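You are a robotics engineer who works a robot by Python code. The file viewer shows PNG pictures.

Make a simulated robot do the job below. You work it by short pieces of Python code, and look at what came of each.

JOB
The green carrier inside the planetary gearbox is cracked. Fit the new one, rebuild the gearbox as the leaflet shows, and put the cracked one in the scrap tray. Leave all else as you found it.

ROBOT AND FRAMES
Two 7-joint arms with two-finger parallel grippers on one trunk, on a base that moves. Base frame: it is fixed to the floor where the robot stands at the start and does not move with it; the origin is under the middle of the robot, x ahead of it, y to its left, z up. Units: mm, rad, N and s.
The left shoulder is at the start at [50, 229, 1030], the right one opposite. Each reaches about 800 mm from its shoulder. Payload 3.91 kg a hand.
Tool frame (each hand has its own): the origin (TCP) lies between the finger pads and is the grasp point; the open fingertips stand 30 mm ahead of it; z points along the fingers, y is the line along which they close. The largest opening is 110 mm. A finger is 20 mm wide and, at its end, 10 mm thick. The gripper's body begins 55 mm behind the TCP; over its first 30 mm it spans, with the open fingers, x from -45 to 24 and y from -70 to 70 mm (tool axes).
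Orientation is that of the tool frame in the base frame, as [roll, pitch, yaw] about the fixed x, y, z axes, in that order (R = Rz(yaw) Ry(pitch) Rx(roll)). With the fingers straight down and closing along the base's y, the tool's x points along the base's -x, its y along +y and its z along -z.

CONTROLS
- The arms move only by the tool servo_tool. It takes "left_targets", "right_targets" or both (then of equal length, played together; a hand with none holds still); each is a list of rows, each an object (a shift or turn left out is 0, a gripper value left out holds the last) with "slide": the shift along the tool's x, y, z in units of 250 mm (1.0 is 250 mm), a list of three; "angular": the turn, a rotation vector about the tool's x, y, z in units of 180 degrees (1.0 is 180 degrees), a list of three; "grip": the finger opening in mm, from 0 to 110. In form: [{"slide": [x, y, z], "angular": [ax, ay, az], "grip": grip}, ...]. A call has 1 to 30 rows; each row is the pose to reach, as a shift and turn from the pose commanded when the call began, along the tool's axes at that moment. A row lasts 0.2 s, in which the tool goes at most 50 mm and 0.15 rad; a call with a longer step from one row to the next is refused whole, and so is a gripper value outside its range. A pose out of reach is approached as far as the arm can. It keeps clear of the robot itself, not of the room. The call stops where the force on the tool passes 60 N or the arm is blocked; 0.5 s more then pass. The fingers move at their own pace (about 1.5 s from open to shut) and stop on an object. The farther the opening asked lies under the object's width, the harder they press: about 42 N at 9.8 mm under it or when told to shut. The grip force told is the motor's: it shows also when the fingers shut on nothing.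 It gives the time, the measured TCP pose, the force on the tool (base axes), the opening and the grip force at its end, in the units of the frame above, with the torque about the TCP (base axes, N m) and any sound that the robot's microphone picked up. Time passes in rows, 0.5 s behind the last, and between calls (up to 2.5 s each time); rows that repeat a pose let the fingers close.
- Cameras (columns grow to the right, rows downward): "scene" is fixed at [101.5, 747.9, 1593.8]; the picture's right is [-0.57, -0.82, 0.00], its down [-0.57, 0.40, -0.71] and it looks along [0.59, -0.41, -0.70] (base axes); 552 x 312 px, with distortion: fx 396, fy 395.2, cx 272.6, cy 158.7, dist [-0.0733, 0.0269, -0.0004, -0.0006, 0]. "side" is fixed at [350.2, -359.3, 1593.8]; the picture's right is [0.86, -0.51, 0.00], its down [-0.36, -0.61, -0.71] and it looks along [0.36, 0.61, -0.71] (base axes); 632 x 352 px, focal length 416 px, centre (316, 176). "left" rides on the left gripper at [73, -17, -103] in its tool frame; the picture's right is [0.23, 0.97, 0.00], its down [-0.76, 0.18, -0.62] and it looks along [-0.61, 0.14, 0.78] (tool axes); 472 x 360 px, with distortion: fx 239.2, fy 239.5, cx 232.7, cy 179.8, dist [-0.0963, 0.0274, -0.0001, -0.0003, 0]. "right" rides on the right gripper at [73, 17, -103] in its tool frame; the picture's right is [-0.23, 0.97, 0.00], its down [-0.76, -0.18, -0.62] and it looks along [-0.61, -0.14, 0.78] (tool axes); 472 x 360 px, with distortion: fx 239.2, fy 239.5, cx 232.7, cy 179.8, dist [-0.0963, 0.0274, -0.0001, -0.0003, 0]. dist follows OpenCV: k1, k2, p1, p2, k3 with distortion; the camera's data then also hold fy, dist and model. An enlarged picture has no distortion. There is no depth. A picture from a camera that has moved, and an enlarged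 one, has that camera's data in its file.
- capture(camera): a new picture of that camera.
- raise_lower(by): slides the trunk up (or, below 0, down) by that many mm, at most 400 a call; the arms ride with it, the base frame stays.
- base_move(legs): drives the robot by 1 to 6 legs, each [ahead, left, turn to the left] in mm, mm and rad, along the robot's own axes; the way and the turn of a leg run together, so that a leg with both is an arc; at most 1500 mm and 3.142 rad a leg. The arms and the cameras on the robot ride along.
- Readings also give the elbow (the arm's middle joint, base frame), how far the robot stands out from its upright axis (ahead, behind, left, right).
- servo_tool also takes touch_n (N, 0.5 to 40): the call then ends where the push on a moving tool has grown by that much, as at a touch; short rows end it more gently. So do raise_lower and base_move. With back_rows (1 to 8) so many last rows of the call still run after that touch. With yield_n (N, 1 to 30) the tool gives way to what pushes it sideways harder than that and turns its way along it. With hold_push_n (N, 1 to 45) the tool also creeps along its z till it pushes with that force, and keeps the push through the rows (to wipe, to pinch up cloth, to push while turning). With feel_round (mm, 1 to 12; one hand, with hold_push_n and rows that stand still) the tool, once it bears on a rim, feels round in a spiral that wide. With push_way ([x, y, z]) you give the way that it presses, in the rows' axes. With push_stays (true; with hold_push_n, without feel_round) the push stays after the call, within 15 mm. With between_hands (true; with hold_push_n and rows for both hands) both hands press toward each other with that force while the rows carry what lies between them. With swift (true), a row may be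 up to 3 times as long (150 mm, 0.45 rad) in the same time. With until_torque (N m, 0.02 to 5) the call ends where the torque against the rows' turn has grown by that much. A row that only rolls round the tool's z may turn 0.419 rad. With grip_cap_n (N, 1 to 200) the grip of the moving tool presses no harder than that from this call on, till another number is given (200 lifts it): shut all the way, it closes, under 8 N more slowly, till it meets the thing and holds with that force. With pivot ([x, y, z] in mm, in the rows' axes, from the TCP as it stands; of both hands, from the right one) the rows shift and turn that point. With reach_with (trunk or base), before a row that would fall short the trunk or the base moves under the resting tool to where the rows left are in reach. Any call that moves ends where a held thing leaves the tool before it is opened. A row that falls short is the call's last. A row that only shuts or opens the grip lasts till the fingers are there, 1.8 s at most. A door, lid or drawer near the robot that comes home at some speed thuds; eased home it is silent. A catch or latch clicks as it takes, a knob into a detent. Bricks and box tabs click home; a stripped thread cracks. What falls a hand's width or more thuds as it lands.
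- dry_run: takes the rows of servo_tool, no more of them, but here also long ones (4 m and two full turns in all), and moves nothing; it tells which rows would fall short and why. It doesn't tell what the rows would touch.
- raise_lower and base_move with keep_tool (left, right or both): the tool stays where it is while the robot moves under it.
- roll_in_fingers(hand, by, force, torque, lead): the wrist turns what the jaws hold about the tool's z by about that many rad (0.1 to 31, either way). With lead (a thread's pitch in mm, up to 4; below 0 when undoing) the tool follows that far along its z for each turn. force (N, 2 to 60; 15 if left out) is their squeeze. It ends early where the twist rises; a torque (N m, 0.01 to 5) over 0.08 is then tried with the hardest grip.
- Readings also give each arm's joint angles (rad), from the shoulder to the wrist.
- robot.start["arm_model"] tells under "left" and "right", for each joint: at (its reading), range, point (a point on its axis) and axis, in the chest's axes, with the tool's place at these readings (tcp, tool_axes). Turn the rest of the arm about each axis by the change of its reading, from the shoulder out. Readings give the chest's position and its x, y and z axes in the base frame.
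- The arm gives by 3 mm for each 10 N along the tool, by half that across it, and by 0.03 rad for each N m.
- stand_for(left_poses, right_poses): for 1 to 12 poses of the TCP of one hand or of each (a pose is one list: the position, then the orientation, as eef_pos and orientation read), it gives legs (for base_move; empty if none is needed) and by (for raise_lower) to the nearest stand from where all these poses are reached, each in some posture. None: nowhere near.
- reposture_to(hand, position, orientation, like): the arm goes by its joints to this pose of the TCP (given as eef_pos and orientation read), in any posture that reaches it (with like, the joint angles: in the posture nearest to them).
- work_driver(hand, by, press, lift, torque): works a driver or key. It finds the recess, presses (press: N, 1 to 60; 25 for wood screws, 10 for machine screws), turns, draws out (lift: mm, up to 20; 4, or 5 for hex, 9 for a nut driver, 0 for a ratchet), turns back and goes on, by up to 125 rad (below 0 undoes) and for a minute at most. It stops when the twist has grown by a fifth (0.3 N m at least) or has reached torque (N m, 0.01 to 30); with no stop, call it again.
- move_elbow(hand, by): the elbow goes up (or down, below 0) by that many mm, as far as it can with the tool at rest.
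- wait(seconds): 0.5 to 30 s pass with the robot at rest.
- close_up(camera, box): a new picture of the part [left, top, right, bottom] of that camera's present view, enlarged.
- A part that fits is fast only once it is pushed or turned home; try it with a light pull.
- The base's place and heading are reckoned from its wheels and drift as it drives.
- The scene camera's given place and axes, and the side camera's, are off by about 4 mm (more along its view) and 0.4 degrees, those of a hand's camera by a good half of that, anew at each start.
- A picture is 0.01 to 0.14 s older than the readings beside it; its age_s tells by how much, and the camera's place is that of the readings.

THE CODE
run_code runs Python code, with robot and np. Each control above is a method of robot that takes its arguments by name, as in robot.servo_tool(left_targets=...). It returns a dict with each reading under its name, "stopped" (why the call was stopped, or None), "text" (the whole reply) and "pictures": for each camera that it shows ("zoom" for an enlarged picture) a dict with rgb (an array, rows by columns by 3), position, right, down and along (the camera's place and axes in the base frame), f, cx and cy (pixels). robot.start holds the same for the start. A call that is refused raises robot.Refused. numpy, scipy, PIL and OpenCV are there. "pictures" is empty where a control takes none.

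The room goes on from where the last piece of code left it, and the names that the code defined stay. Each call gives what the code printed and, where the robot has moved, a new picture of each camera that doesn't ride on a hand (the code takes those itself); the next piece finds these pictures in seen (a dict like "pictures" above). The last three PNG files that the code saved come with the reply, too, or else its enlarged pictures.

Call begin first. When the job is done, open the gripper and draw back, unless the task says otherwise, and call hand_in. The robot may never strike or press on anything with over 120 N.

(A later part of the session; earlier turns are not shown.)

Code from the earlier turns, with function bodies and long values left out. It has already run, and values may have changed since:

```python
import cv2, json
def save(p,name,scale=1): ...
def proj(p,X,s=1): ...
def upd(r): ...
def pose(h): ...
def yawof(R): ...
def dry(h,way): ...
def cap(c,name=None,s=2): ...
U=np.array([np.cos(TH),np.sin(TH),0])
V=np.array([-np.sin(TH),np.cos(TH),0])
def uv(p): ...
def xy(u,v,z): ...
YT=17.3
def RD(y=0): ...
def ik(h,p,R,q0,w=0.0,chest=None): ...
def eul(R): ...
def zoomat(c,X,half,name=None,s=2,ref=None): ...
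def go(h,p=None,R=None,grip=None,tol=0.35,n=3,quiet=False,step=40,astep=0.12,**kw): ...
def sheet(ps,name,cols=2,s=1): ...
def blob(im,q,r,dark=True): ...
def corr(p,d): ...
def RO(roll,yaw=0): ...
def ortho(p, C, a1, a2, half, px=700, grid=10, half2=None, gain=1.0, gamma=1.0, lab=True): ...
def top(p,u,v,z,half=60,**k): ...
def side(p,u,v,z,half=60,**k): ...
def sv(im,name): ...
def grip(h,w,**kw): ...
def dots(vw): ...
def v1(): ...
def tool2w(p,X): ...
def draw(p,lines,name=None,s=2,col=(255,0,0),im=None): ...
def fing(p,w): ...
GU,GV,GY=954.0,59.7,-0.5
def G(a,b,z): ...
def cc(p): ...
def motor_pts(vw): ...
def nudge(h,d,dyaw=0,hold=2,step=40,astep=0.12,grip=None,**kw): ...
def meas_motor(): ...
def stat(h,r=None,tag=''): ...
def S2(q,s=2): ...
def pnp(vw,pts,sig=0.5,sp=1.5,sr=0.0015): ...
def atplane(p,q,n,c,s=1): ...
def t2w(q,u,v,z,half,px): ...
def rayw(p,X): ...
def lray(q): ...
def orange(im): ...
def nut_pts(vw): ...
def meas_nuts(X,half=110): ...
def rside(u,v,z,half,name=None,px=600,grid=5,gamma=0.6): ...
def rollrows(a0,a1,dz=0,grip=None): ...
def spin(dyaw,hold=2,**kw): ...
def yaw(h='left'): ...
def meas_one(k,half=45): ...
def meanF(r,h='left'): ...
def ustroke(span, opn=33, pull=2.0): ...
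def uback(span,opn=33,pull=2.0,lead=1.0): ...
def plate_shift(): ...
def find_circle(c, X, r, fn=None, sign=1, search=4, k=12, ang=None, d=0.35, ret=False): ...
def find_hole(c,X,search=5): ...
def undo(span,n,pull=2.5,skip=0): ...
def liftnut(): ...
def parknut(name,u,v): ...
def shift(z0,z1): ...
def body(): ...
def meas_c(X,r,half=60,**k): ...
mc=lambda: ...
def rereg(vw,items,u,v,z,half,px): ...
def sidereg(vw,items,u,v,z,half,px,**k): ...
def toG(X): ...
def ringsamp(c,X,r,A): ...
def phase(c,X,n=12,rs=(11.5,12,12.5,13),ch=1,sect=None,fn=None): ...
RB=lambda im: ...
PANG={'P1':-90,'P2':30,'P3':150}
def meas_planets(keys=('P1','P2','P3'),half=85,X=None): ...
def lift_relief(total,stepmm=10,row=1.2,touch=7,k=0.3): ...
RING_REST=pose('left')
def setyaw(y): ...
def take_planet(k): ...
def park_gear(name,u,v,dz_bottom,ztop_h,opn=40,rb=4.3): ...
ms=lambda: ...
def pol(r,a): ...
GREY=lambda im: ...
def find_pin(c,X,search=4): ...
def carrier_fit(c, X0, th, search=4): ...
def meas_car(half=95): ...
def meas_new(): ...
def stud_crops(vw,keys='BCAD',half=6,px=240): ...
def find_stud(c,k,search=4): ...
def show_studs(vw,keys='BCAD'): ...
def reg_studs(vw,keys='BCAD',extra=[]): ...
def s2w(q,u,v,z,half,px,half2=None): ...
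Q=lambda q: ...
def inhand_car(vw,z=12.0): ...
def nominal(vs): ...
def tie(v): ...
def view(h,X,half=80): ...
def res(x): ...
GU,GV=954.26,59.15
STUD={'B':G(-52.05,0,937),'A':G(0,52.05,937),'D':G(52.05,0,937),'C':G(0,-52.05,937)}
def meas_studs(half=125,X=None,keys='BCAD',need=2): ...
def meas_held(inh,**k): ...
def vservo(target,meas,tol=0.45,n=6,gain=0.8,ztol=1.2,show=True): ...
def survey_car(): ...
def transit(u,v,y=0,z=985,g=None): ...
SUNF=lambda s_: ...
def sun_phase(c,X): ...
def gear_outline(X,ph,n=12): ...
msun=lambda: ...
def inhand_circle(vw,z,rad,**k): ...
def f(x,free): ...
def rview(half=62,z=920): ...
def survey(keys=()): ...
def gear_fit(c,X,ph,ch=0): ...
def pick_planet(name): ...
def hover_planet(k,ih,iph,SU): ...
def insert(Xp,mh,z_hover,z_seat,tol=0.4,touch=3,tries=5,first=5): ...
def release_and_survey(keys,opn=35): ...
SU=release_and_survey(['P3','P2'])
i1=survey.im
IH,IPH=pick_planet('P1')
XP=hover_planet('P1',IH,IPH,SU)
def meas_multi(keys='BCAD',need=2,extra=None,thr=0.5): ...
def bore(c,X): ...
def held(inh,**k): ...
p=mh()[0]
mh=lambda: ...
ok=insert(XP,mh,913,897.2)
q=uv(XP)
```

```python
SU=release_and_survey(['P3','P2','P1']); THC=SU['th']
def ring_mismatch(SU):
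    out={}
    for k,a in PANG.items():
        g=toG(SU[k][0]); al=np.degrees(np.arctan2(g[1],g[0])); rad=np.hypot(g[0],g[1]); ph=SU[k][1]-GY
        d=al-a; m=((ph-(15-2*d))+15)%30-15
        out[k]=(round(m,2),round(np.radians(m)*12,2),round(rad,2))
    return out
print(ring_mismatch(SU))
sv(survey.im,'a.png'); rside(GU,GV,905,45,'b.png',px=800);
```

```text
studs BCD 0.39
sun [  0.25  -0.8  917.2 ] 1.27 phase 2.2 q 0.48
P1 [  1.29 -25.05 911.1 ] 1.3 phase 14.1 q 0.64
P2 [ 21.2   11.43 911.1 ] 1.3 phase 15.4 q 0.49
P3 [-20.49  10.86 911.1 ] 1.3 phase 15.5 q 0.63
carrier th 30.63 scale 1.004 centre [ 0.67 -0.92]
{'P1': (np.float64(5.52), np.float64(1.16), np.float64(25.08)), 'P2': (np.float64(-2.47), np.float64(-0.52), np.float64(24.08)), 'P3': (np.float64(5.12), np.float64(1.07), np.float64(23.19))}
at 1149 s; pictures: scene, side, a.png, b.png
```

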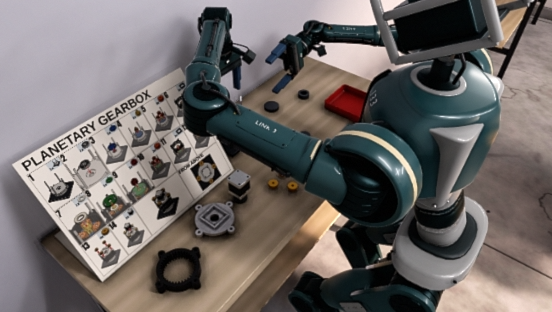

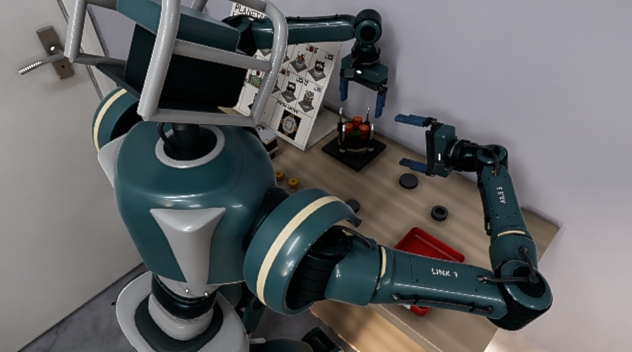

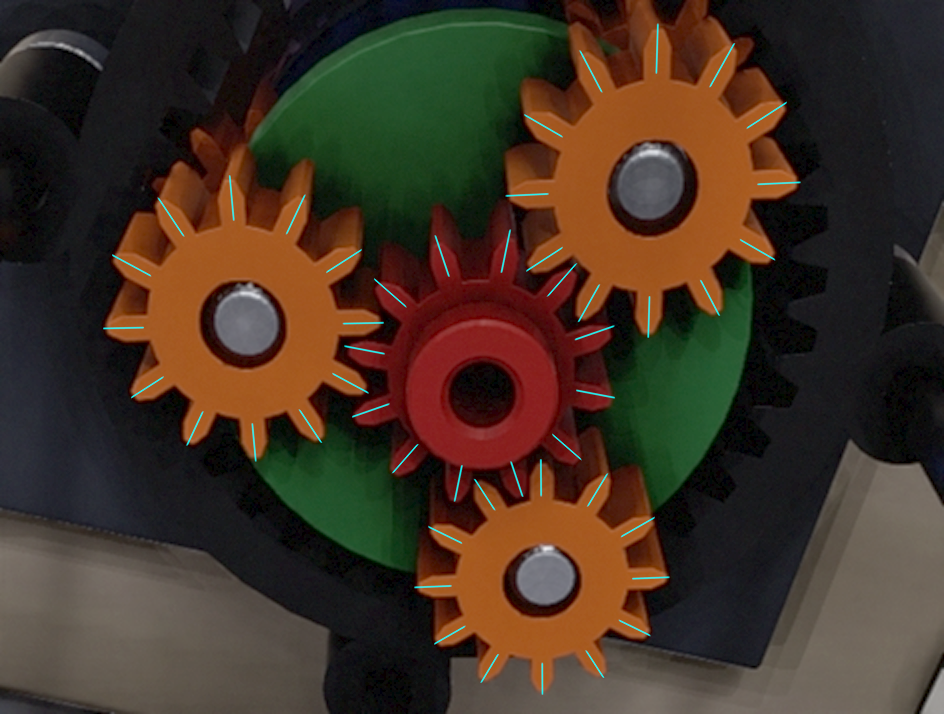

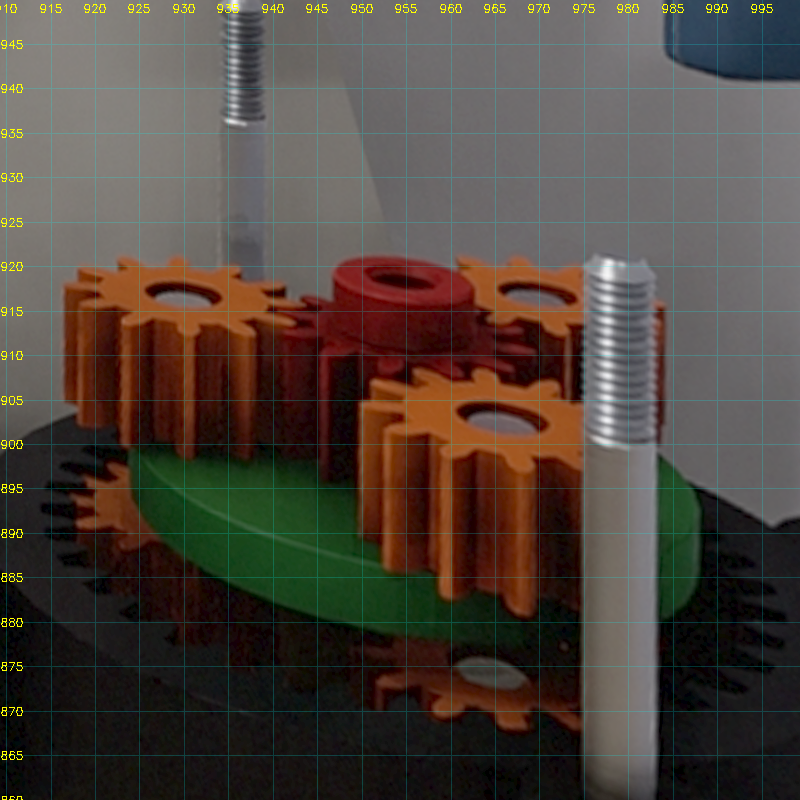

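```python
def stage(show=True,keys='BCAD'):
    P,R=meas_multi(keys); ref=meas_multi.ref
    z=view('left',G(0,0,911),80); z['e']=ref['e']; c=cc(z); out={}; L=[]
    for k,a in PANG.items():
        Y=find_circle(c,G(0,0,911.2)+pol(24,a+GY),4.3,fn=RB,search=3); sc=find_circle.s
        ph=gear_fit(c,Y,phase(c,Y)[0])[1]; out[k]=(Y,ph,round(sc,2)); L+=gear_outline(Y,ph)
    Z=np.array([toG(out[k][0])[0]+1j*toG(out[k][0])[1] for k in PANG]); A=24*np.exp(1j*np.radians(np.array(list(PANG.values()))))
    m,t=np.linalg.lstsq(np.c_[A,np.ones(3)],Z,rcond=None)[0]
    mm=[float(v[1]) for v in ring_mismatch(out).values()]
    if show: print(meas_multi.used,'tcp',toG(P),'yaw %.1f'%(yawof(R)-YT),'| centre %.2f %.2f rot %.2f sc %.3f'%(t.real,t.imag,np.degrees(np.angle(m)),abs(m)),'ph',[round(float(out[k][1]),1) for k in PANG],'mis',mm,[out[k][2] for k in PANG])
    im=draw(c,L,s=2,col=(0,255,255)); stage.im=(255*(im/255.)**0.6).astype(np.uint8)
    return P,np.array([t.real,t.imag]),np.array(mm)
stage()
grip('left',23); setyaw(30)
go('left',G(0,0,965),RD(30),n=0,step=8,quiet=True)
vservo(G(0.25,-0.8,950),lambda:meas_multi(),n=5,tol=0.6,gain=0.7,show=False)
vservo(G(0.25,-0.8,943.2),lambda:meas_multi(),n=6,tol=0.5,gain=0.6,ztol=0.6)
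stage(); sv(stage.im,'a.png')
```

```text
BCAD tcp [ 14.04  -0.25 985.5 ] yaw -0.1 | centre 0.54 -1.04 rot 1.09 sc 1.005 ph [14.3, 15.1, 15.3] mis [1.05, -0.62, 1.15] [1.3, 1.3, 1.3]
  vs off [-0.32  0.4   7.31]
  vs off [-0.87 -0.43  3.12]
  vs off [-0.95 -0.47  2.14]
  vs off [0.31 0.45 0.73]
  vs off [0.24 0.42 0.78]
  vs off [-0.55 -0.24 -0.27]
BC tcp [ -0.29  -1.04 942.93] yaw 29.7 | centre 0.24 -0.91 rot 1.23 sc 1.009 ph [14.2, 15.2, 15.4] mis [0.81, -0.41, 1.41] [0.96, 1.3, 1.0]
at 1162 s; pictures: scene, side, a.png
```

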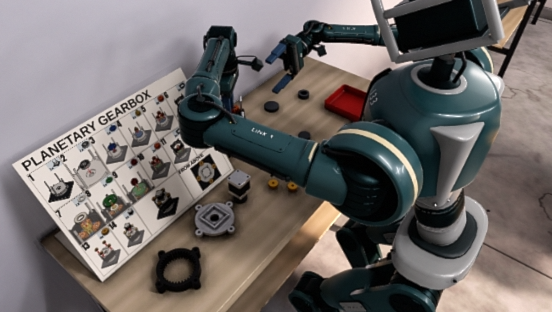

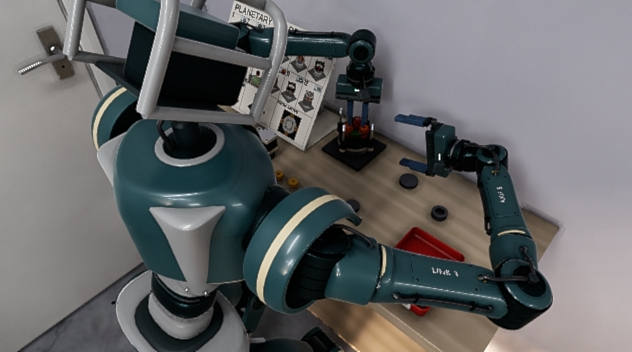

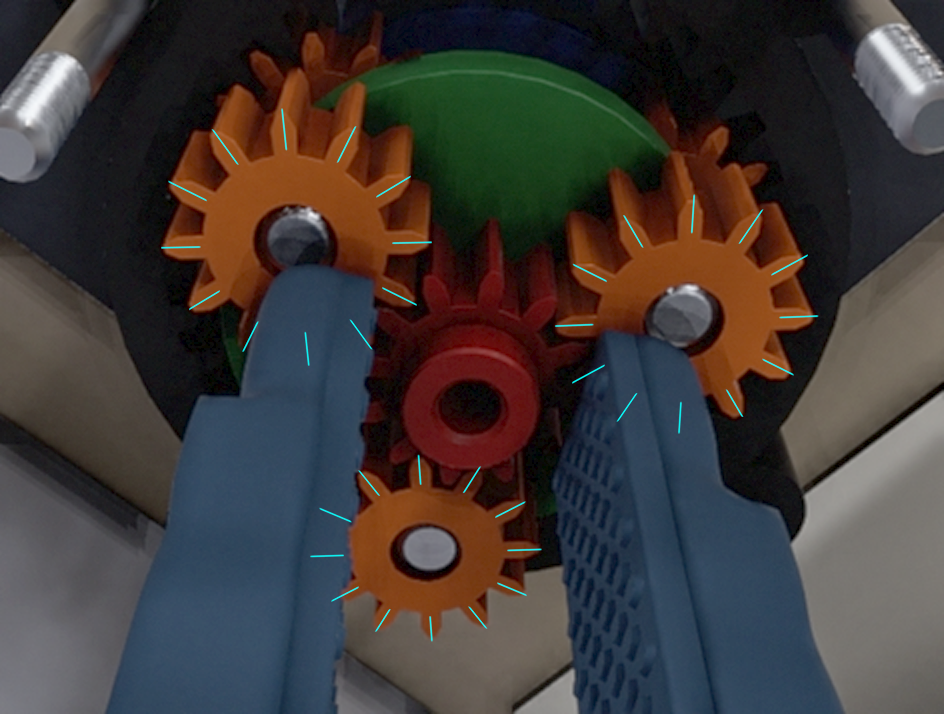

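```python
r=grip('left',0,grip_cap_n=15); stat('left',r)
P,t,mm=stage()
tgt=np.array([-0.2,0.05])
for i in range(7):
    e=tgt-t
    if np.linalg.norm(e)<0.33: break
    d=e/np.linalg.norm(e)*min(0.7,max(0.4,np.linalg.norm(e)*0.7))
    r=nudge('left',U*d[0]+V*d[1]); print('   F',meanF(r))
    P,t,mm=stage()
```

```text
left uvz [955.28  58.05 943.6 ] yaw 29.8 tilt [ 0.01 -0.36] F [-0.09  0.31  0.11] T [ 0.01 -0.   -0.01] w 14.1 gf 12.7 t 1163.8
BC tcp [ -0.35  -1.06 943.03] yaw 29.7 | centre 0.20 -0.88 rot 1.44 sc 1.007 ph [14.5, 15.2, 15.2] mis [0.75, -0.09, 1.43] [1.26, 0.84, 1.28]
   F [0.14 0.11 0.07]
BC tcp [ -0.21   0.26 943.98] yaw 29.7 | centre 0.38 -0.22 rot 1.66 sc 1.007 ph [14.4, 44.2, 15.6] mis [1.02, 0.36, 0.85] [1.3, 0.81, 1.28]
   F [ 0.09 -0.03 -0.29]
BC tcp [ -0.91   1.   943.87] yaw 29.7 | centre 0.04 0.26 rot 1.88 sc 1.008 ph [14.4, 43.9, 15.4] mis [0.75, 0.95, 0.7] [1.3, 0.78, 1.14]
at 1165 s; pictures: scene, side, 1588_zoom.png, 1589_zoom.png, 1591_zoom.png
```

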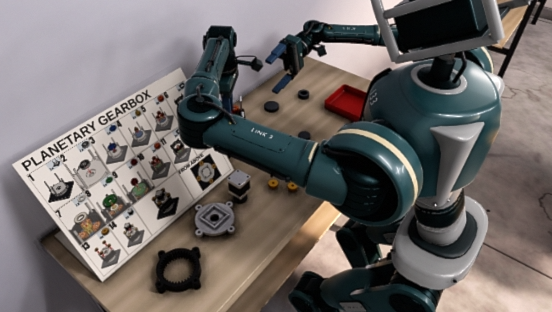

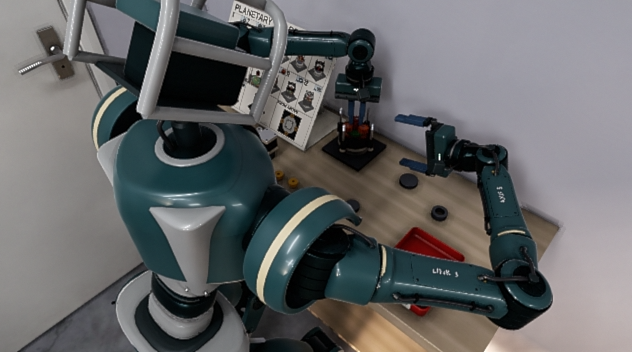

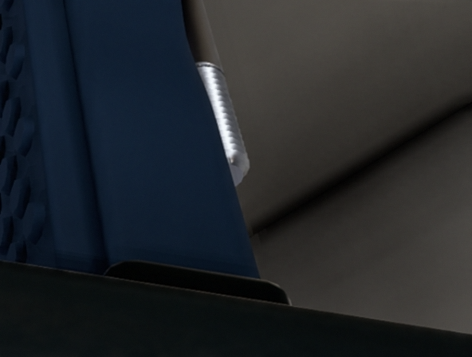

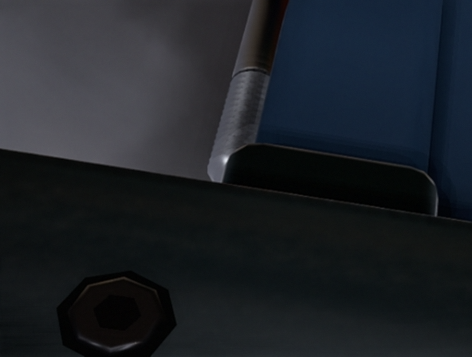

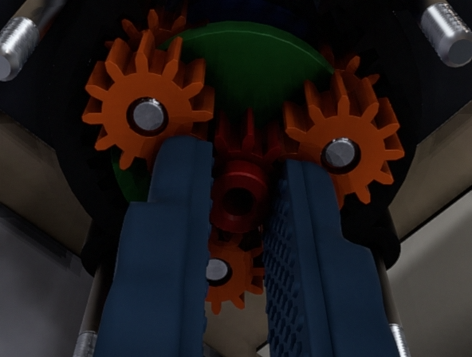

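```python
for i in range(8):
    if abs(mm.mean())<0.18: break
    spin(1.5 if mm.mean()>0 else -1.0)
    P,t,mm=stage()
grip('left',22); nudge('left',[0,0,20],step=3); nudge('left',[0,0,22],step=8); setyaw(0)
go('left',G(15,0,985),RD(0),n=0,grip=110,quiet=True); grip('left',110)
stage(); sv(stage.im,'a.png')
```

```text
BC tcp [ -0.89   0.86 943.03] yaw 31.2 | centre 0.20 0.32 rot 1.83 sc 1.004 ph [14.3, 13.4, 15.2] mis [0.79, 0.92, 0.45] [1.3, 0.75, 1.03]
BCD tcp [ -0.6    0.77 944.22] yaw 32.9 | centre -0.01 0.85 rot 2.01 sc 1.010 ph [14.4, 43.2, 15.3] mis [0.72, 1.45, 0.2] [1.3, 0.73, 1.08]
BCD tcp [ -0.3    0.54 944.08] yaw 34.4 | centre 0.16 0.67 rot 1.89 sc 1.014 ph [14.3, 13.6, 15.1] mis [0.94, 1.25, 0.07] [1.3, 0.68, 1.05]
BCD tcp [  0.33  -0.2  944.22] yaw 35.9 | centre 0.43 0.37 rot 2.54 sc 1.013 ph [12.6, 13.8, 14.5] mis [1.09, 1.15, 0.4] [1.3, 0.69, 1.15]
BCD tcp [  0.37  -0.3  942.99] yaw 37.4 | centre 0.35 0.25 rot 2.56 sc 1.014 ph [11.2, 44.0, 14.1] mis [0.76, 1.08, 0.5] [1.3, 0.65, 1.09]
BCD tcp [  0.4   -0.31 943.07] yaw 38.9 | centre 0.26 0.24 rot 3.01 sc 1.016 ph [9.9, 13.7, 13.6] mis [0.54, 1.15, 0.8] [1.3, 0.6, 1.07]
BCD tcp [  0.85  -0.93 943.13] yaw 40.5 | centre 0.88 -0.24 rot 2.91 sc 1.017 ph [9.0, 43.1, 12.4] mis [0.88, 0.34, 0.55] [1.3, 0.54, 1.04]
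BCD tcp [  0.95  -0.84 942.92] yaw 41.9 | centre 0.94 -0.23 rot 3.13 sc 1.016 ph [8.0, 30.8, 11.3] mis [0.87, -2.18, 0.33] [1.3, 0.5, 1.03]
BCAD tcp [ 15.34   1.92 984.87] yaw 0.2 | centre 0.63 -0.09 rot 2.98 sc 1.010 ph [7.9, 11.7, 11.1] mis [0.45, 0.29, 0.33] [1.3, 1.3, 1.3]
at 1178 s; pictures: scene, side, a.png
```

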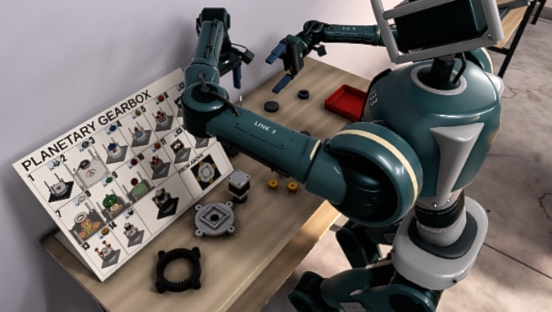

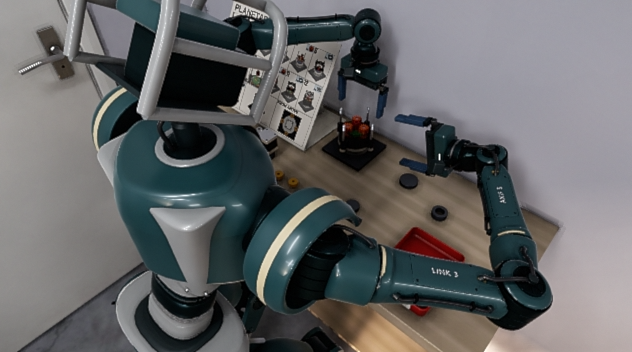

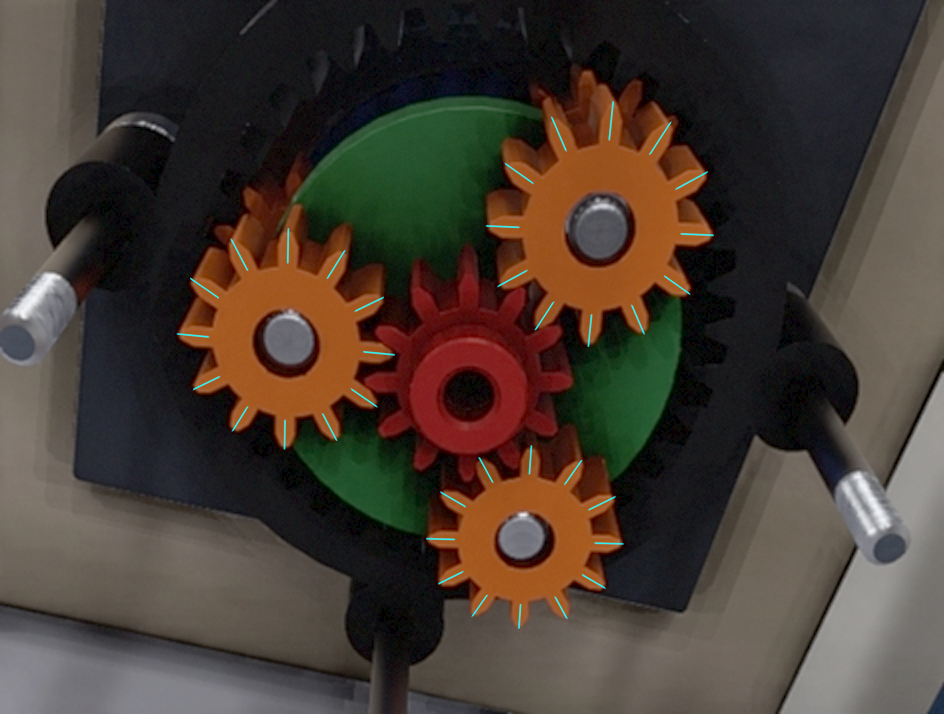

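```python
RX=np.r_[RING_REST[0][:2],817.8+26]
transit(800,70,y=0,z=1000)
go('left',np.r_[RX[:2],1000],RD(45),n=0,quiet=True,step=35)
go('left',np.r_[RX[:2],905],RD(45),n=0,step=20)
vw=view('left',RX,120); c=cc(vw)
GM=lambda im: im.mean(2)
def far(c,X,w=80):
    d=uv(X-np.array(c['position'])); return np.degrees(np.arctan2(d[0],-d[1]))+np.arange(-w,w+1,3)
for r_ in (44,44.5,45,45.5):
    Y=find_circle(c,RX,r_,fn=GM,search=3,k=6,ang=far(c,RX,60)); print(r_,uv(Y),find_circle.s)
q=uv(RX); sv(top(c,q[0],q[1],q[2],66,px=990,gamma=0.45,grid=10),'a.png')
```

```text
left uvz [746.25 458.32 903.4 ] yaw 45.2 tilt [-0.11  0.1 ] F [ 0.07 -0.18 -0.1 ] T [-0.02  0.01 -0.01] w 109.5 gf 0.0 t 1185.6
44 [747.42 462.38 843.8 ] 0.7826588749885559
44.5 [747.14 461.86 843.8 ] 0.8629740476608276
45 [746.94 461.3  843.8 ] 0.9042839407920837
45.5 [746.74 460.74 843.8 ] 0.9245408773422241
at 1186 s; pictures: scene, side, a.png
```

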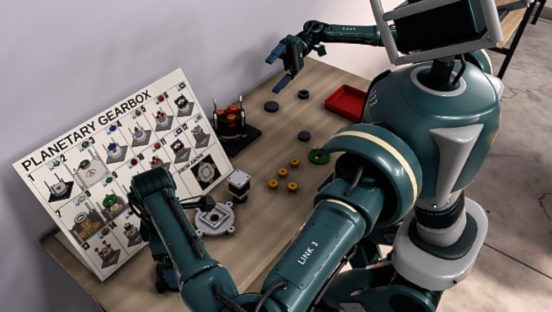

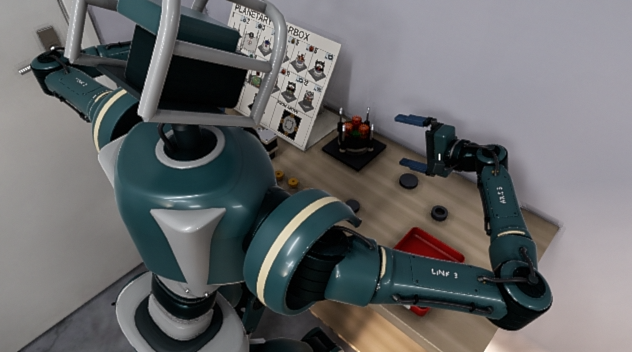

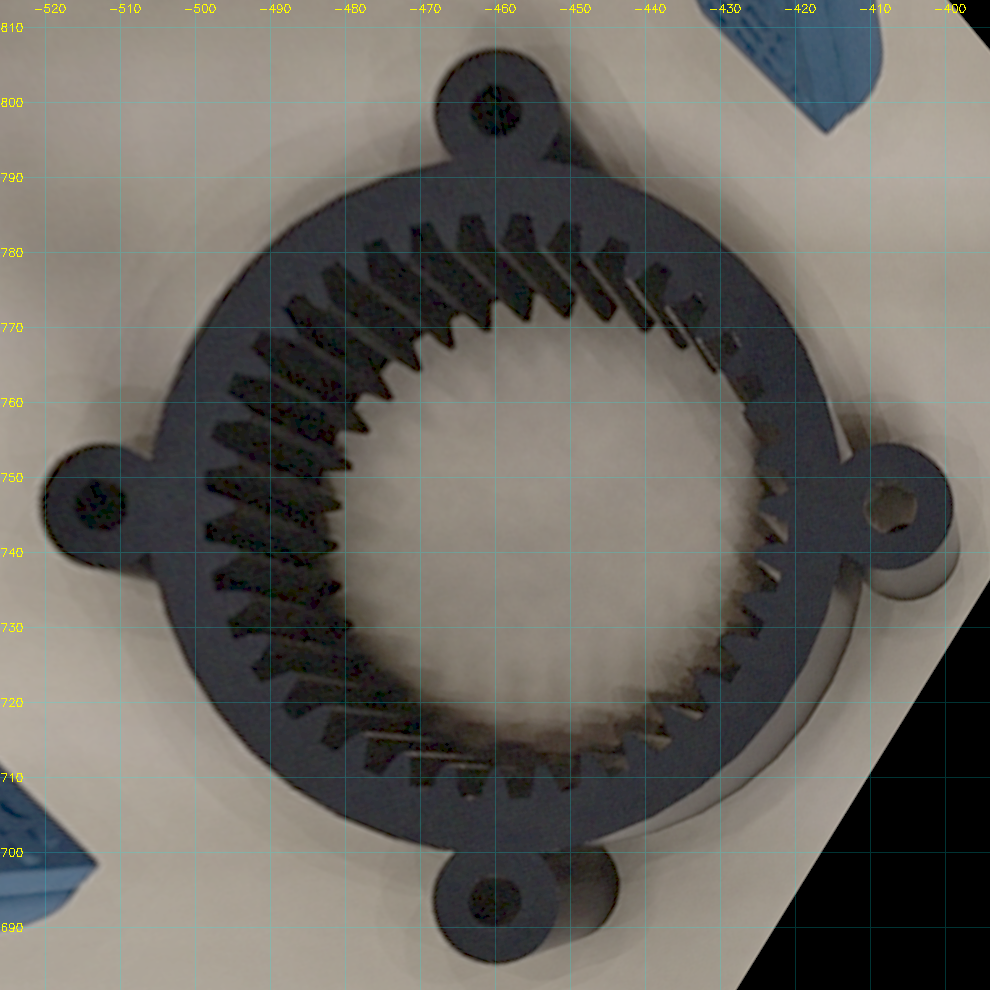

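```python
def four_fit(c,X0,th,r,fn,sign=1,search=3.5,thr=0.45,rad=52.05):
    Ys=[];As=[];sc=[]
    for a in (0,90,180,270):
        X=X0+pol(rad,th+a); q=proj(c,X)[0]
        if not(0<q[0]<c['rgb'].shape[1] and 0<q[1]<c['rgb'].shape[0]): sc.append(None); continue
        Y=find_circle(c,X,r,fn=fn,sign=sign,search=search); sc.append(round(find_circle.s,2))
        if find_circle.s>thr: Ys.append(uv(Y)[0]+1j*uv(Y)[1]); As.append(rad*np.exp(1j*np.radians(a)))
    A=np.c_[As,np.ones(len(As))]; m,t=np.linalg.lstsq(A,np.array(Ys),rcond=None)[0]
    four_fit.info=(sc,np.abs(A@[m,t]-Ys).max().round(2))
    Xa=xy(t.real,t.imag,X0[2]); o=np.array(c['position']); return o+(Xa-o)/abs(m),np.degrees(np.angle(m))
RBL=lambda im: 3*(im[...,2]-0.6*im[...,0])
X,th=four_fit(c,xy(746,460,846),0,3.4,RBL); print(uv(X),th,four_fit.info); RX=X
def meas_ring():
    vw=view('left',RX,165); meas_ring.vw=vw; X,th=four_fit(cc(vw),RX,0,3.4,RBL); P,R=vw['pose']; meas_ring.th=th; return P+RX-X,R
go('left',np.r_[RX[:2],880],RD(45),n=0,step=10,quiet=True)
tp,_=meas_ring(); print(uv(tp),four_fit.info)
r=nudge('left',np.r_[RX[:2],RX[2]+11]-tp,step=2,touch_n=3); stat('left',r); assert not r['stopped']
tp,_=meas_ring(); print(uv(tp-RX),four_fit.info); save(meas_ring.vw,'a.png',1.5)
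```

```text
[745.64 459.13 845.82] -0.12122574229422216 ([0.95, 0.88, 1.02, 0.96], np.float64(0.09))
[744.46 458.92 881.17] ([0.75, 0.64, 0.93, 0.92], np.float64(0.07))
 left uvz [744.89 458.32 856.  ] yaw 44.7 tilt [ 0.23 -0.31] F [-0.04  0.51 -0.21] T [-0.03 -0.01 -0.02] w 109.5 gf 0.0 t 1189.9
[-0.8  -0.33 11.04] ([0.49, 0.62, 0.77, 0.56], np.float64(0.17))
at 1190 s; pictures: scene, side, a.png
```

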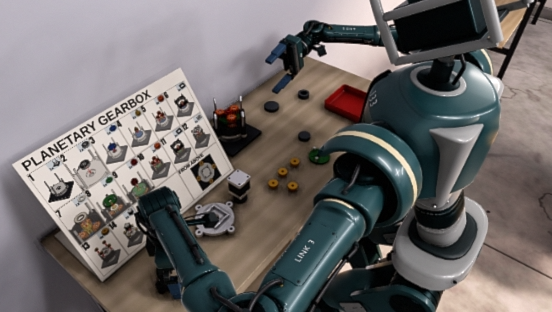

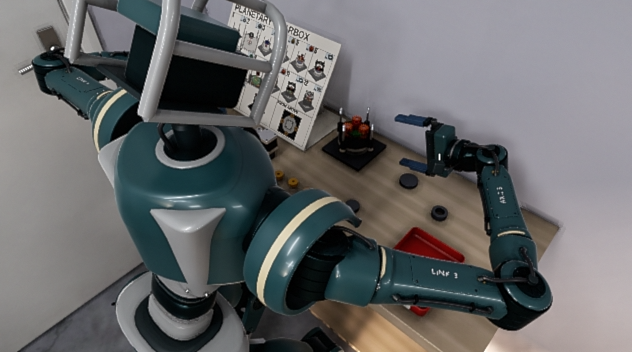

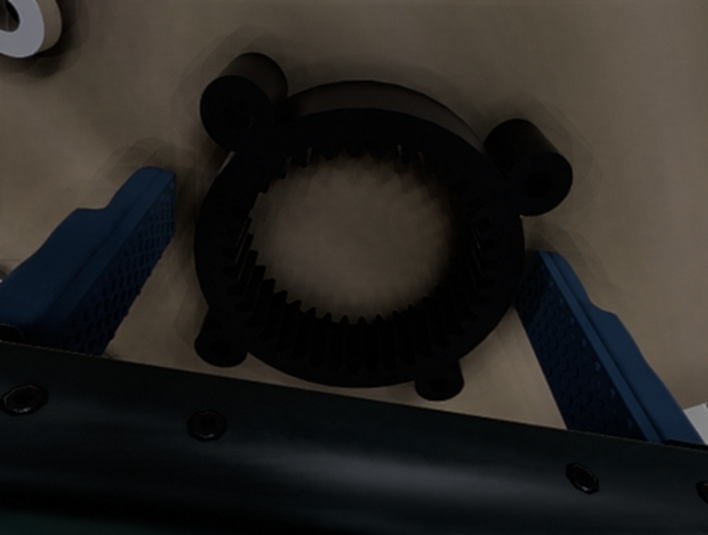

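```python
r=grip('left',0,grip_cap_n=200); stat('left',r)
nudge('left',[0,0,30],step=4)
def inhand_four(z,r,fn,rel,half=165,thr=0.35):
    P,R=pose('left'); vw=view('left',P+R@[0,0,z],half); P,R=vw['pose']; y=yawof(R)-YT
    X,th=four_fit(cc(vw),P+R@[0,0,z],y+rel,r,fn,thr=thr); inhand_four.vw=vw
    return R.T@(X-P),th-y,four_fit.info
print(inhand_four(11,3.4,RBL,-45))
go('left',np.r_[RX[:2],1005],None,n=0,step=20,quiet=True)
go('left',xy(790,70,1005),RD(45),n=0,step=35,quiet=True)
go('left',G(0,0,1005),RD(45),n=0,step=25,quiet=True)
ihs=[inhand_four(11,3.4,RBL,-45) for i in range(3)]
for a in ihs: print(a)
IH=np.mean([a[0] for a in ihs],0)+[0,0,26]; IY=np.mean([a[1] for a in ihs])
Rt=RD(GY+0.25-IY)
go('left',G(0,0,947)-Rt@IH,Rt,n=0,step=5)
save(view('left',G(0,0,945),165),'b.png',2)
rside(GU,GV,940,65,'a.png',px=1100,grid=0);
```

```text
left uvz [744.99 458.29 856.1 ] yaw 44.7 tilt [ 0.23 -0.31] F [ 0.11 -0.1   0.  ] T [0.04 0.06 0.04] w 89.6 gf 41.7 t 1191.1
(array([-0.93, -0.36, 11.33]), np.float64(-44.77999272019438), ([0.65, 0.62, 0.98, 0.94], np.float64(0.17)))
(array([-0.84, -0.28, 11.05]), np.float64(-45.01113845397474), ([0.75, 0.77, 0.65, 0.87], np.float64(0.14)))
(array([-0.81, -0.3 , 10.9 ]), np.float64(-44.93370102560609), ([0.73, 0.74, 0.69, 0.9], np.float64(0.2)))
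(array([-0.83, -0.35, 10.96]), np.float64(-44.94485610299524), ([0.73, 0.79, 0.73, 0.96], np.float64(0.22)))
 left uvz [953.65  58.87 984.1 ] yaw 44.7 tilt [-0.1   0.02] F [ 0.47 -0.66 -1.16] T [-0.02 -0.04 -0.01] w 89.6 gf 41.1 t 1201.4
at 1201 s; pictures: scene, side, b.png, a.png
```

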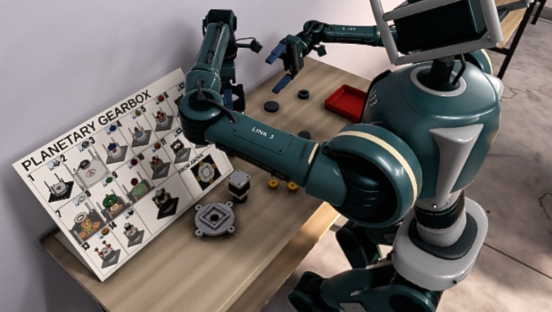

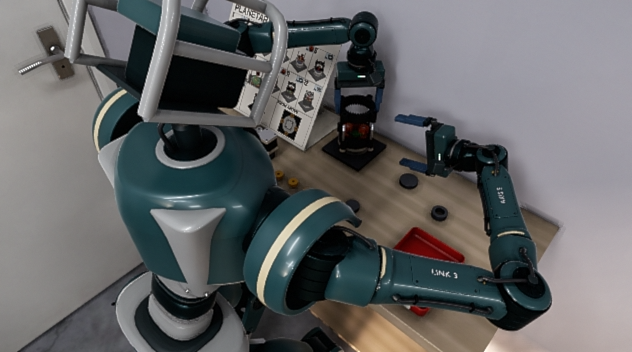

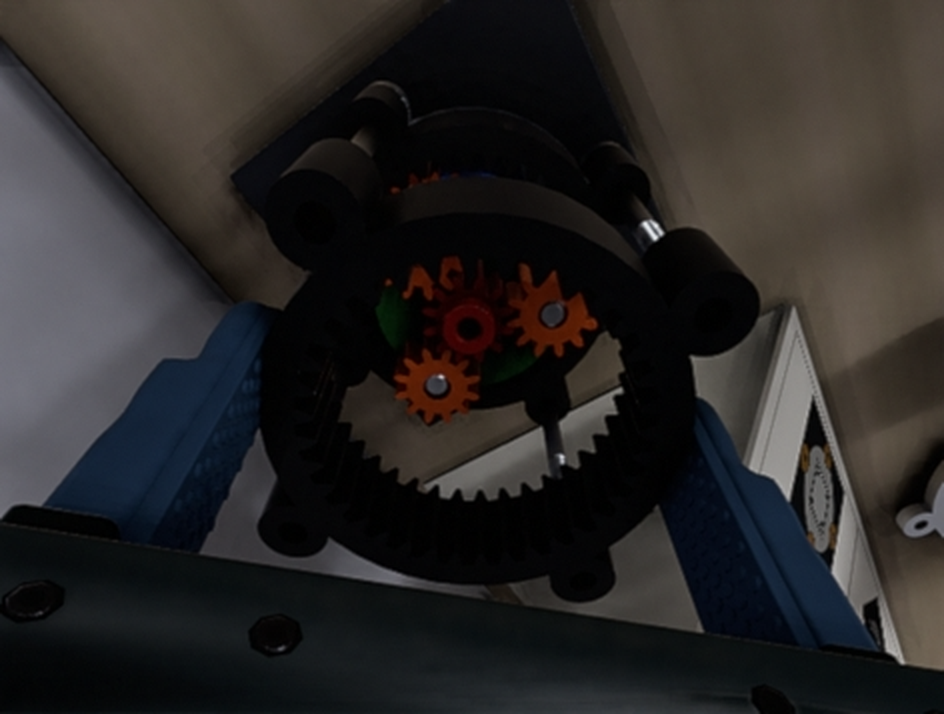

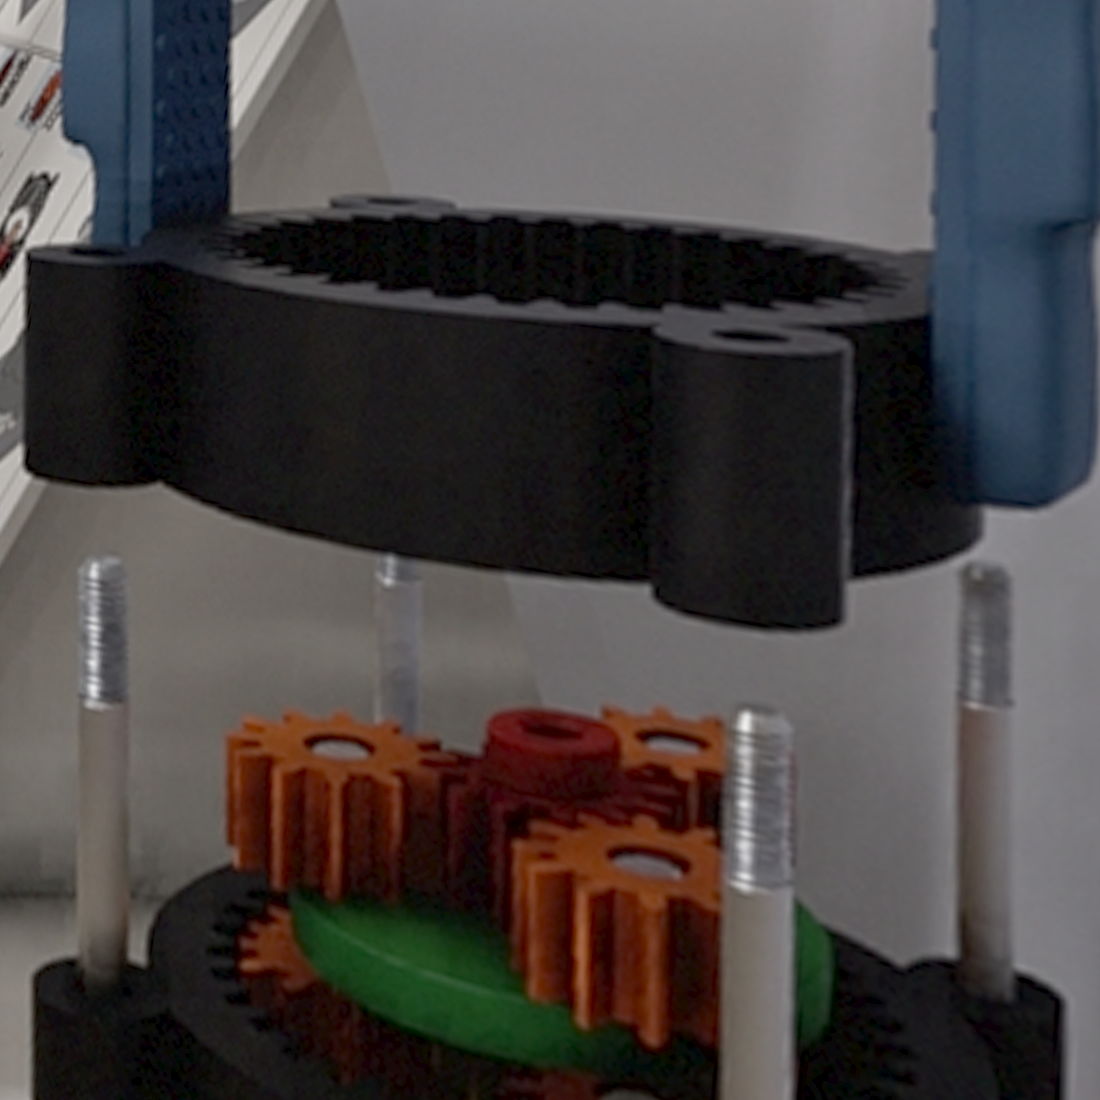

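```python
PB={k:G(0.63+24.24*np.cos(np.radians(a+2.98)),-0.09+24.24*np.sin(np.radians(a+2.98)),911.2) for k,a in PANG.items()}
mh=lambda: held(IH,keys='',extra=[(PB[k],bore) for k in ('P2','P3')],need=1)
p=mh()[0]; print(toG(p),meas_multi.used,meas_multi.err)
vservo(G(0.1,0,939.5),mh,n=7,tol=0.45,gain=0.65,ztol=1.0)
i1=rside(GU,GV,935,62,px=1000,grid=0)[300:700]
r=nudge('left',[0,0,-8],step=0.6,touch_n=3); stat('left',r); print(toG(mh()[0]))
i2=rside(GU,GV,935,62,px=1000,grid=0)[300:700]
sheet([i1,i2],'a.png',1)
```

```text
[ -1.31  -0.48 947.66] xx 0.09190440625206975
  vs off [-1.42 -0.47  8.16]
  vs off [-0.26  0.02  3.91]
  vs off [ 0.42 -0.73  0.03]
  vs off [-0.09 -0.19  0.3 ]
 left uvz [953.64  57.83 967.3 ] yaw 44.7 tilt [-0.1   0.02] F [-0.05  0.28 -0.53] T [-0.   -0.04 -0.01] w 89.6 gf 41.5 t 1207.2
[ -0.61   0.03 930.39]
at 1207 s; pictures: scene, side, a.png
```

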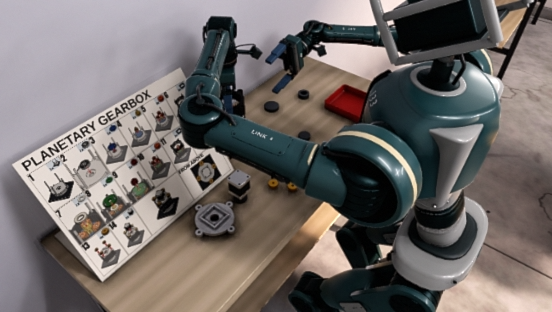

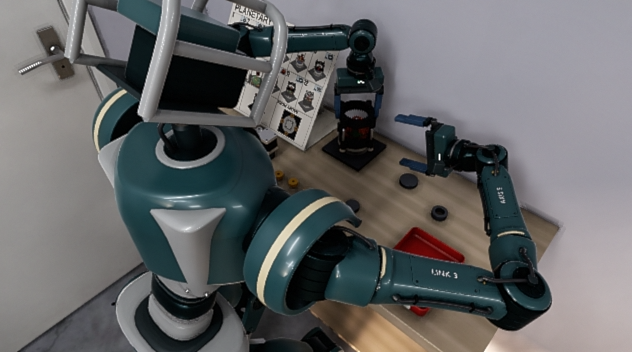

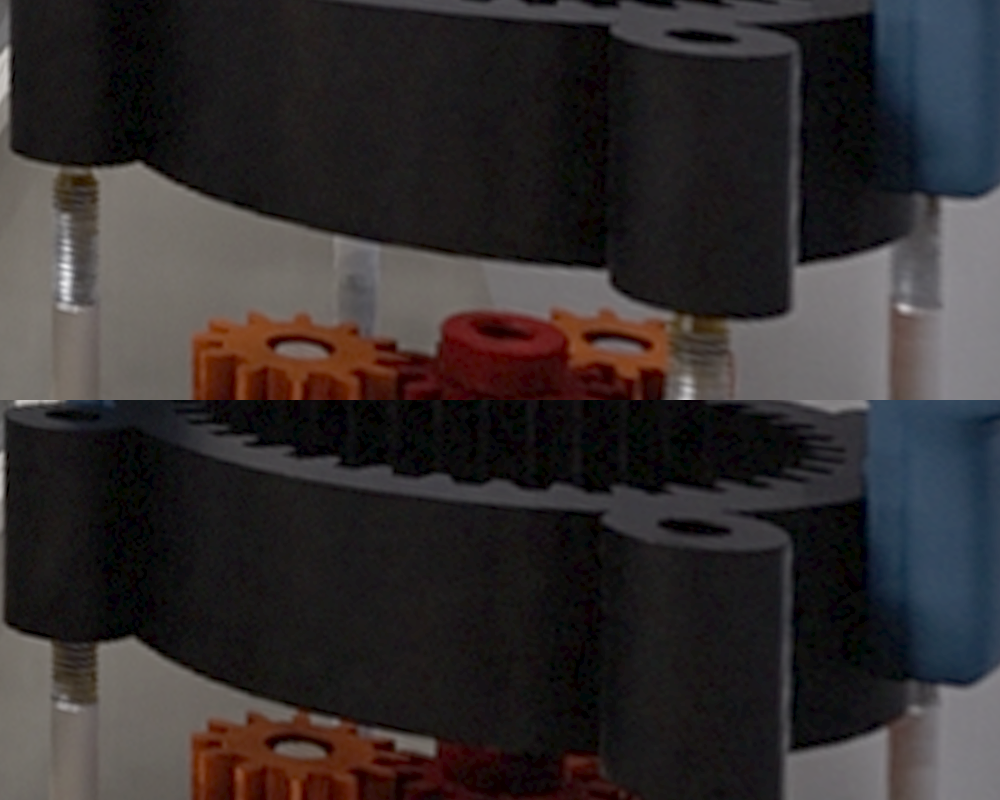

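```python
r=nudge('left',U*0.5+[0,0,-15.5],step=0.8,touch_n=3.5); stat('left',r); p=mh()[0]; print(toG(p),meas_multi.used)
if not r['stopped']:
    vservo(G(0.25,0,913.5),mh,n=5,tol=0.35,gain=0.6,ztol=1.0); print(meanF(upd(robot.wait(seconds=0.5))))
    r=nudge('left',[0,0,-7],step=0.5,touch_n=3); stat('left',r); print(toG(mh()[0]))
sheet([rside(GU,GV,915,62,px=800,grid=10),view('left',G(0,0,912),100)],'a.png')
```

```text
left uvz [954.04  58.44 953.1 ] yaw 44.7 tilt [-0.1   0.02] F [-0.01 -0.23 -0.92] T [-0.02 -0.04 -0.04] w 89.6 gf 41.8 t 1211.8
[  0.04  -0.24 915.96] xx
  vs off [-0.21 -0.24  2.46]
  vs off [-0.73 -0.14  0.87]
  vs off [-0.19 -0.15  0.68]
[-0.37 -2.23 -0.56]
 left uvz [954.02  59.39 944.4 ] yaw 44.7 tilt [-0.02  0.02] F [-1.16 -0.43 -0.77] T [-0.   -0.01 -0.04] w 89.6 gf 41.1 t 1217.4
   >> stopped in row 16 (left hand): touch
[  0.26  -0.25 906.77]
at 1217 s; pictures: scene, side, a.png
```

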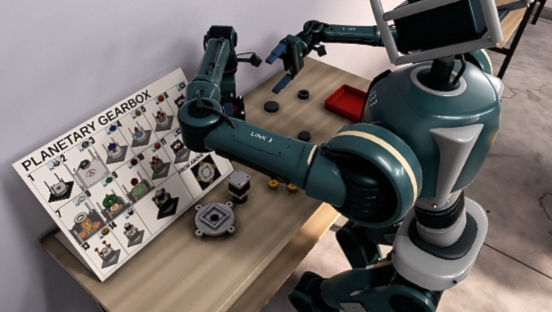

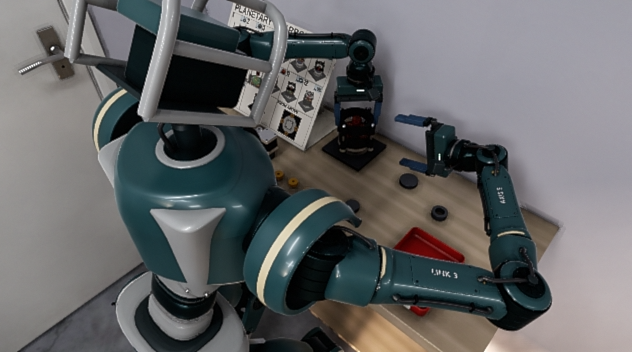

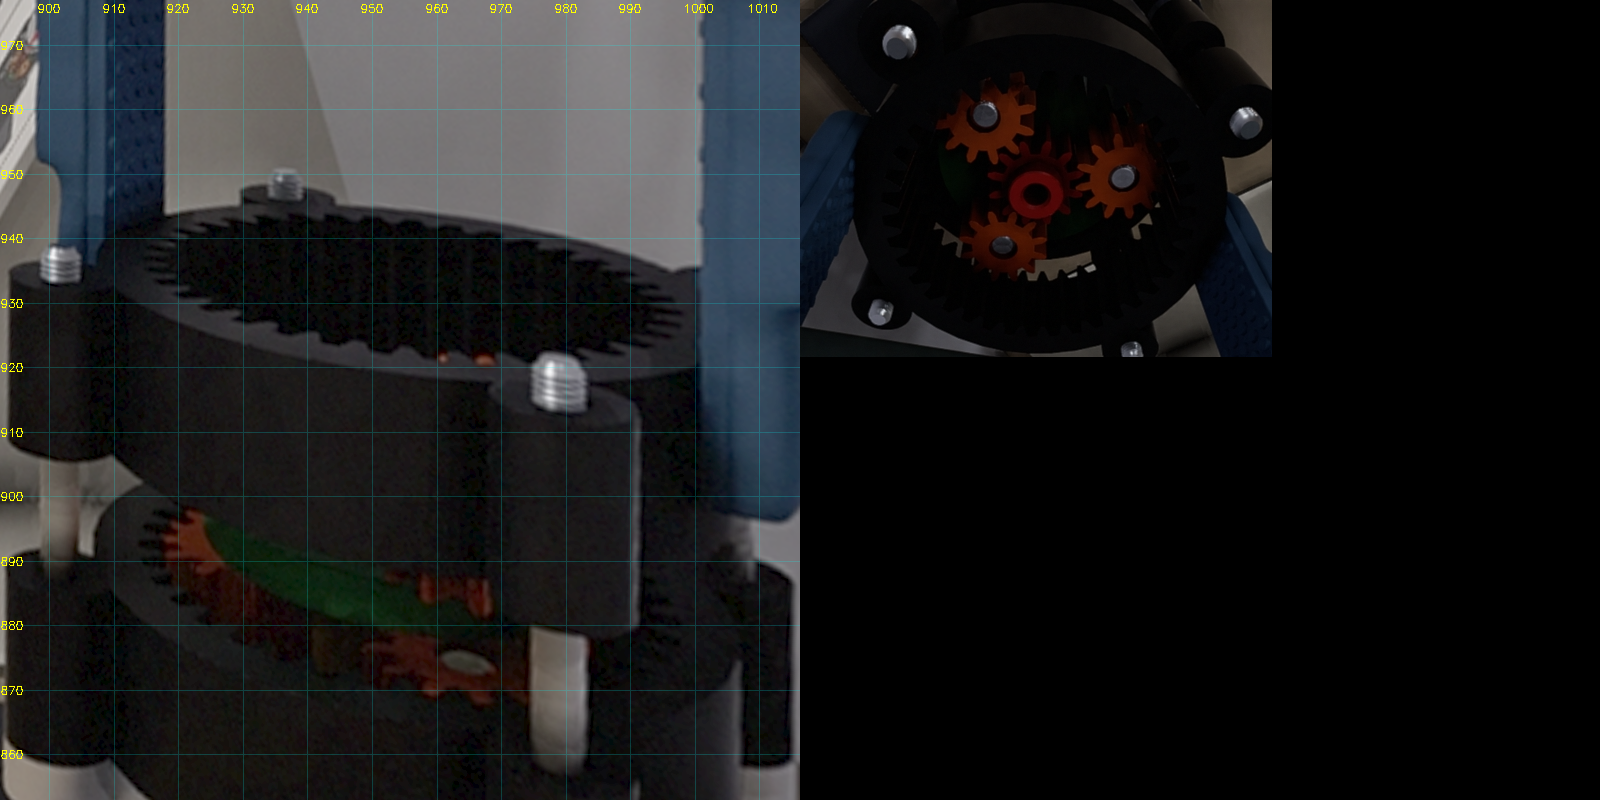

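```python
mh=lambda: held(IH,keys='BCAD')
for i in range(5):
    p=mh()[0]; print(toG(p),meas_multi.used)
    if p[2]<886.9 and r['stopped']: break
    r=nudge('left',[0,0,-min(12,p[2]-886+3)],step=0.6,touch_n=5); stat('left',r)
sheet([rside(GU,GV,905,62,px=800,grid=10,gamma=0.45),view('left',G(0,0,912),100)],'a.png')
```

```text
[  0.33  -0.02 906.48] BCAD
 left uvz [954.15  59.13 932.2 ] yaw 44.7 tilt [-0.02  0.02] F [-0.13  0.35 -0.88] T [ 0.03 -0.02 -0.03] w 89.6 gf 41.4 t 1222.0
[  0.24  -0.01 895.32] BC
 left uvz [955.13  58.93 924.3 ] yaw 44.6 tilt [ 0.18 -0.19] F [-0.13  0.25  0.4 ] T [-0.06 -0.01 -0.03] w 89.6 gf 41.3 t 1226.3
   >> stopped in row 19 (left hand): touch
[  0.45  -0.46 886.93] BC
 left uvz [955.13  58.93 924.6 ] yaw 44.7 tilt [-0.15  0.07] F [-0.26  0.18 -0.4 ] T [-0.04  0.01  0.01] w 89.6 gf 40.9 t 1227.6
   >> stopped in row 4 (left hand): touch
[  0.33  -0.3  887.05] BC
 left uvz [955.16  59.03 924.4 ] yaw 44.7 tilt [ 0.06 -0.06] F [-0.72 -0.3  -0.8 ] T [-0.05 -0.02  0.02] w 89.6 gf 41.5 t 1229.4
   >> stopped in row 7 (left hand): touch
[  0.39  -0.31 886.98] BC
 left uvz [955.06  59.37 924.4 ] yaw 44.7 tilt [ 0.02 -0.02] F [0.12 0.38 2.2 ] T [-0.07 -0.04 -0.02] w 89.6 gf 41.5 t 1231.2
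   >> stopped in row 7 (left hand): touch
at 1231 s; pictures: scene, side, a.png
```

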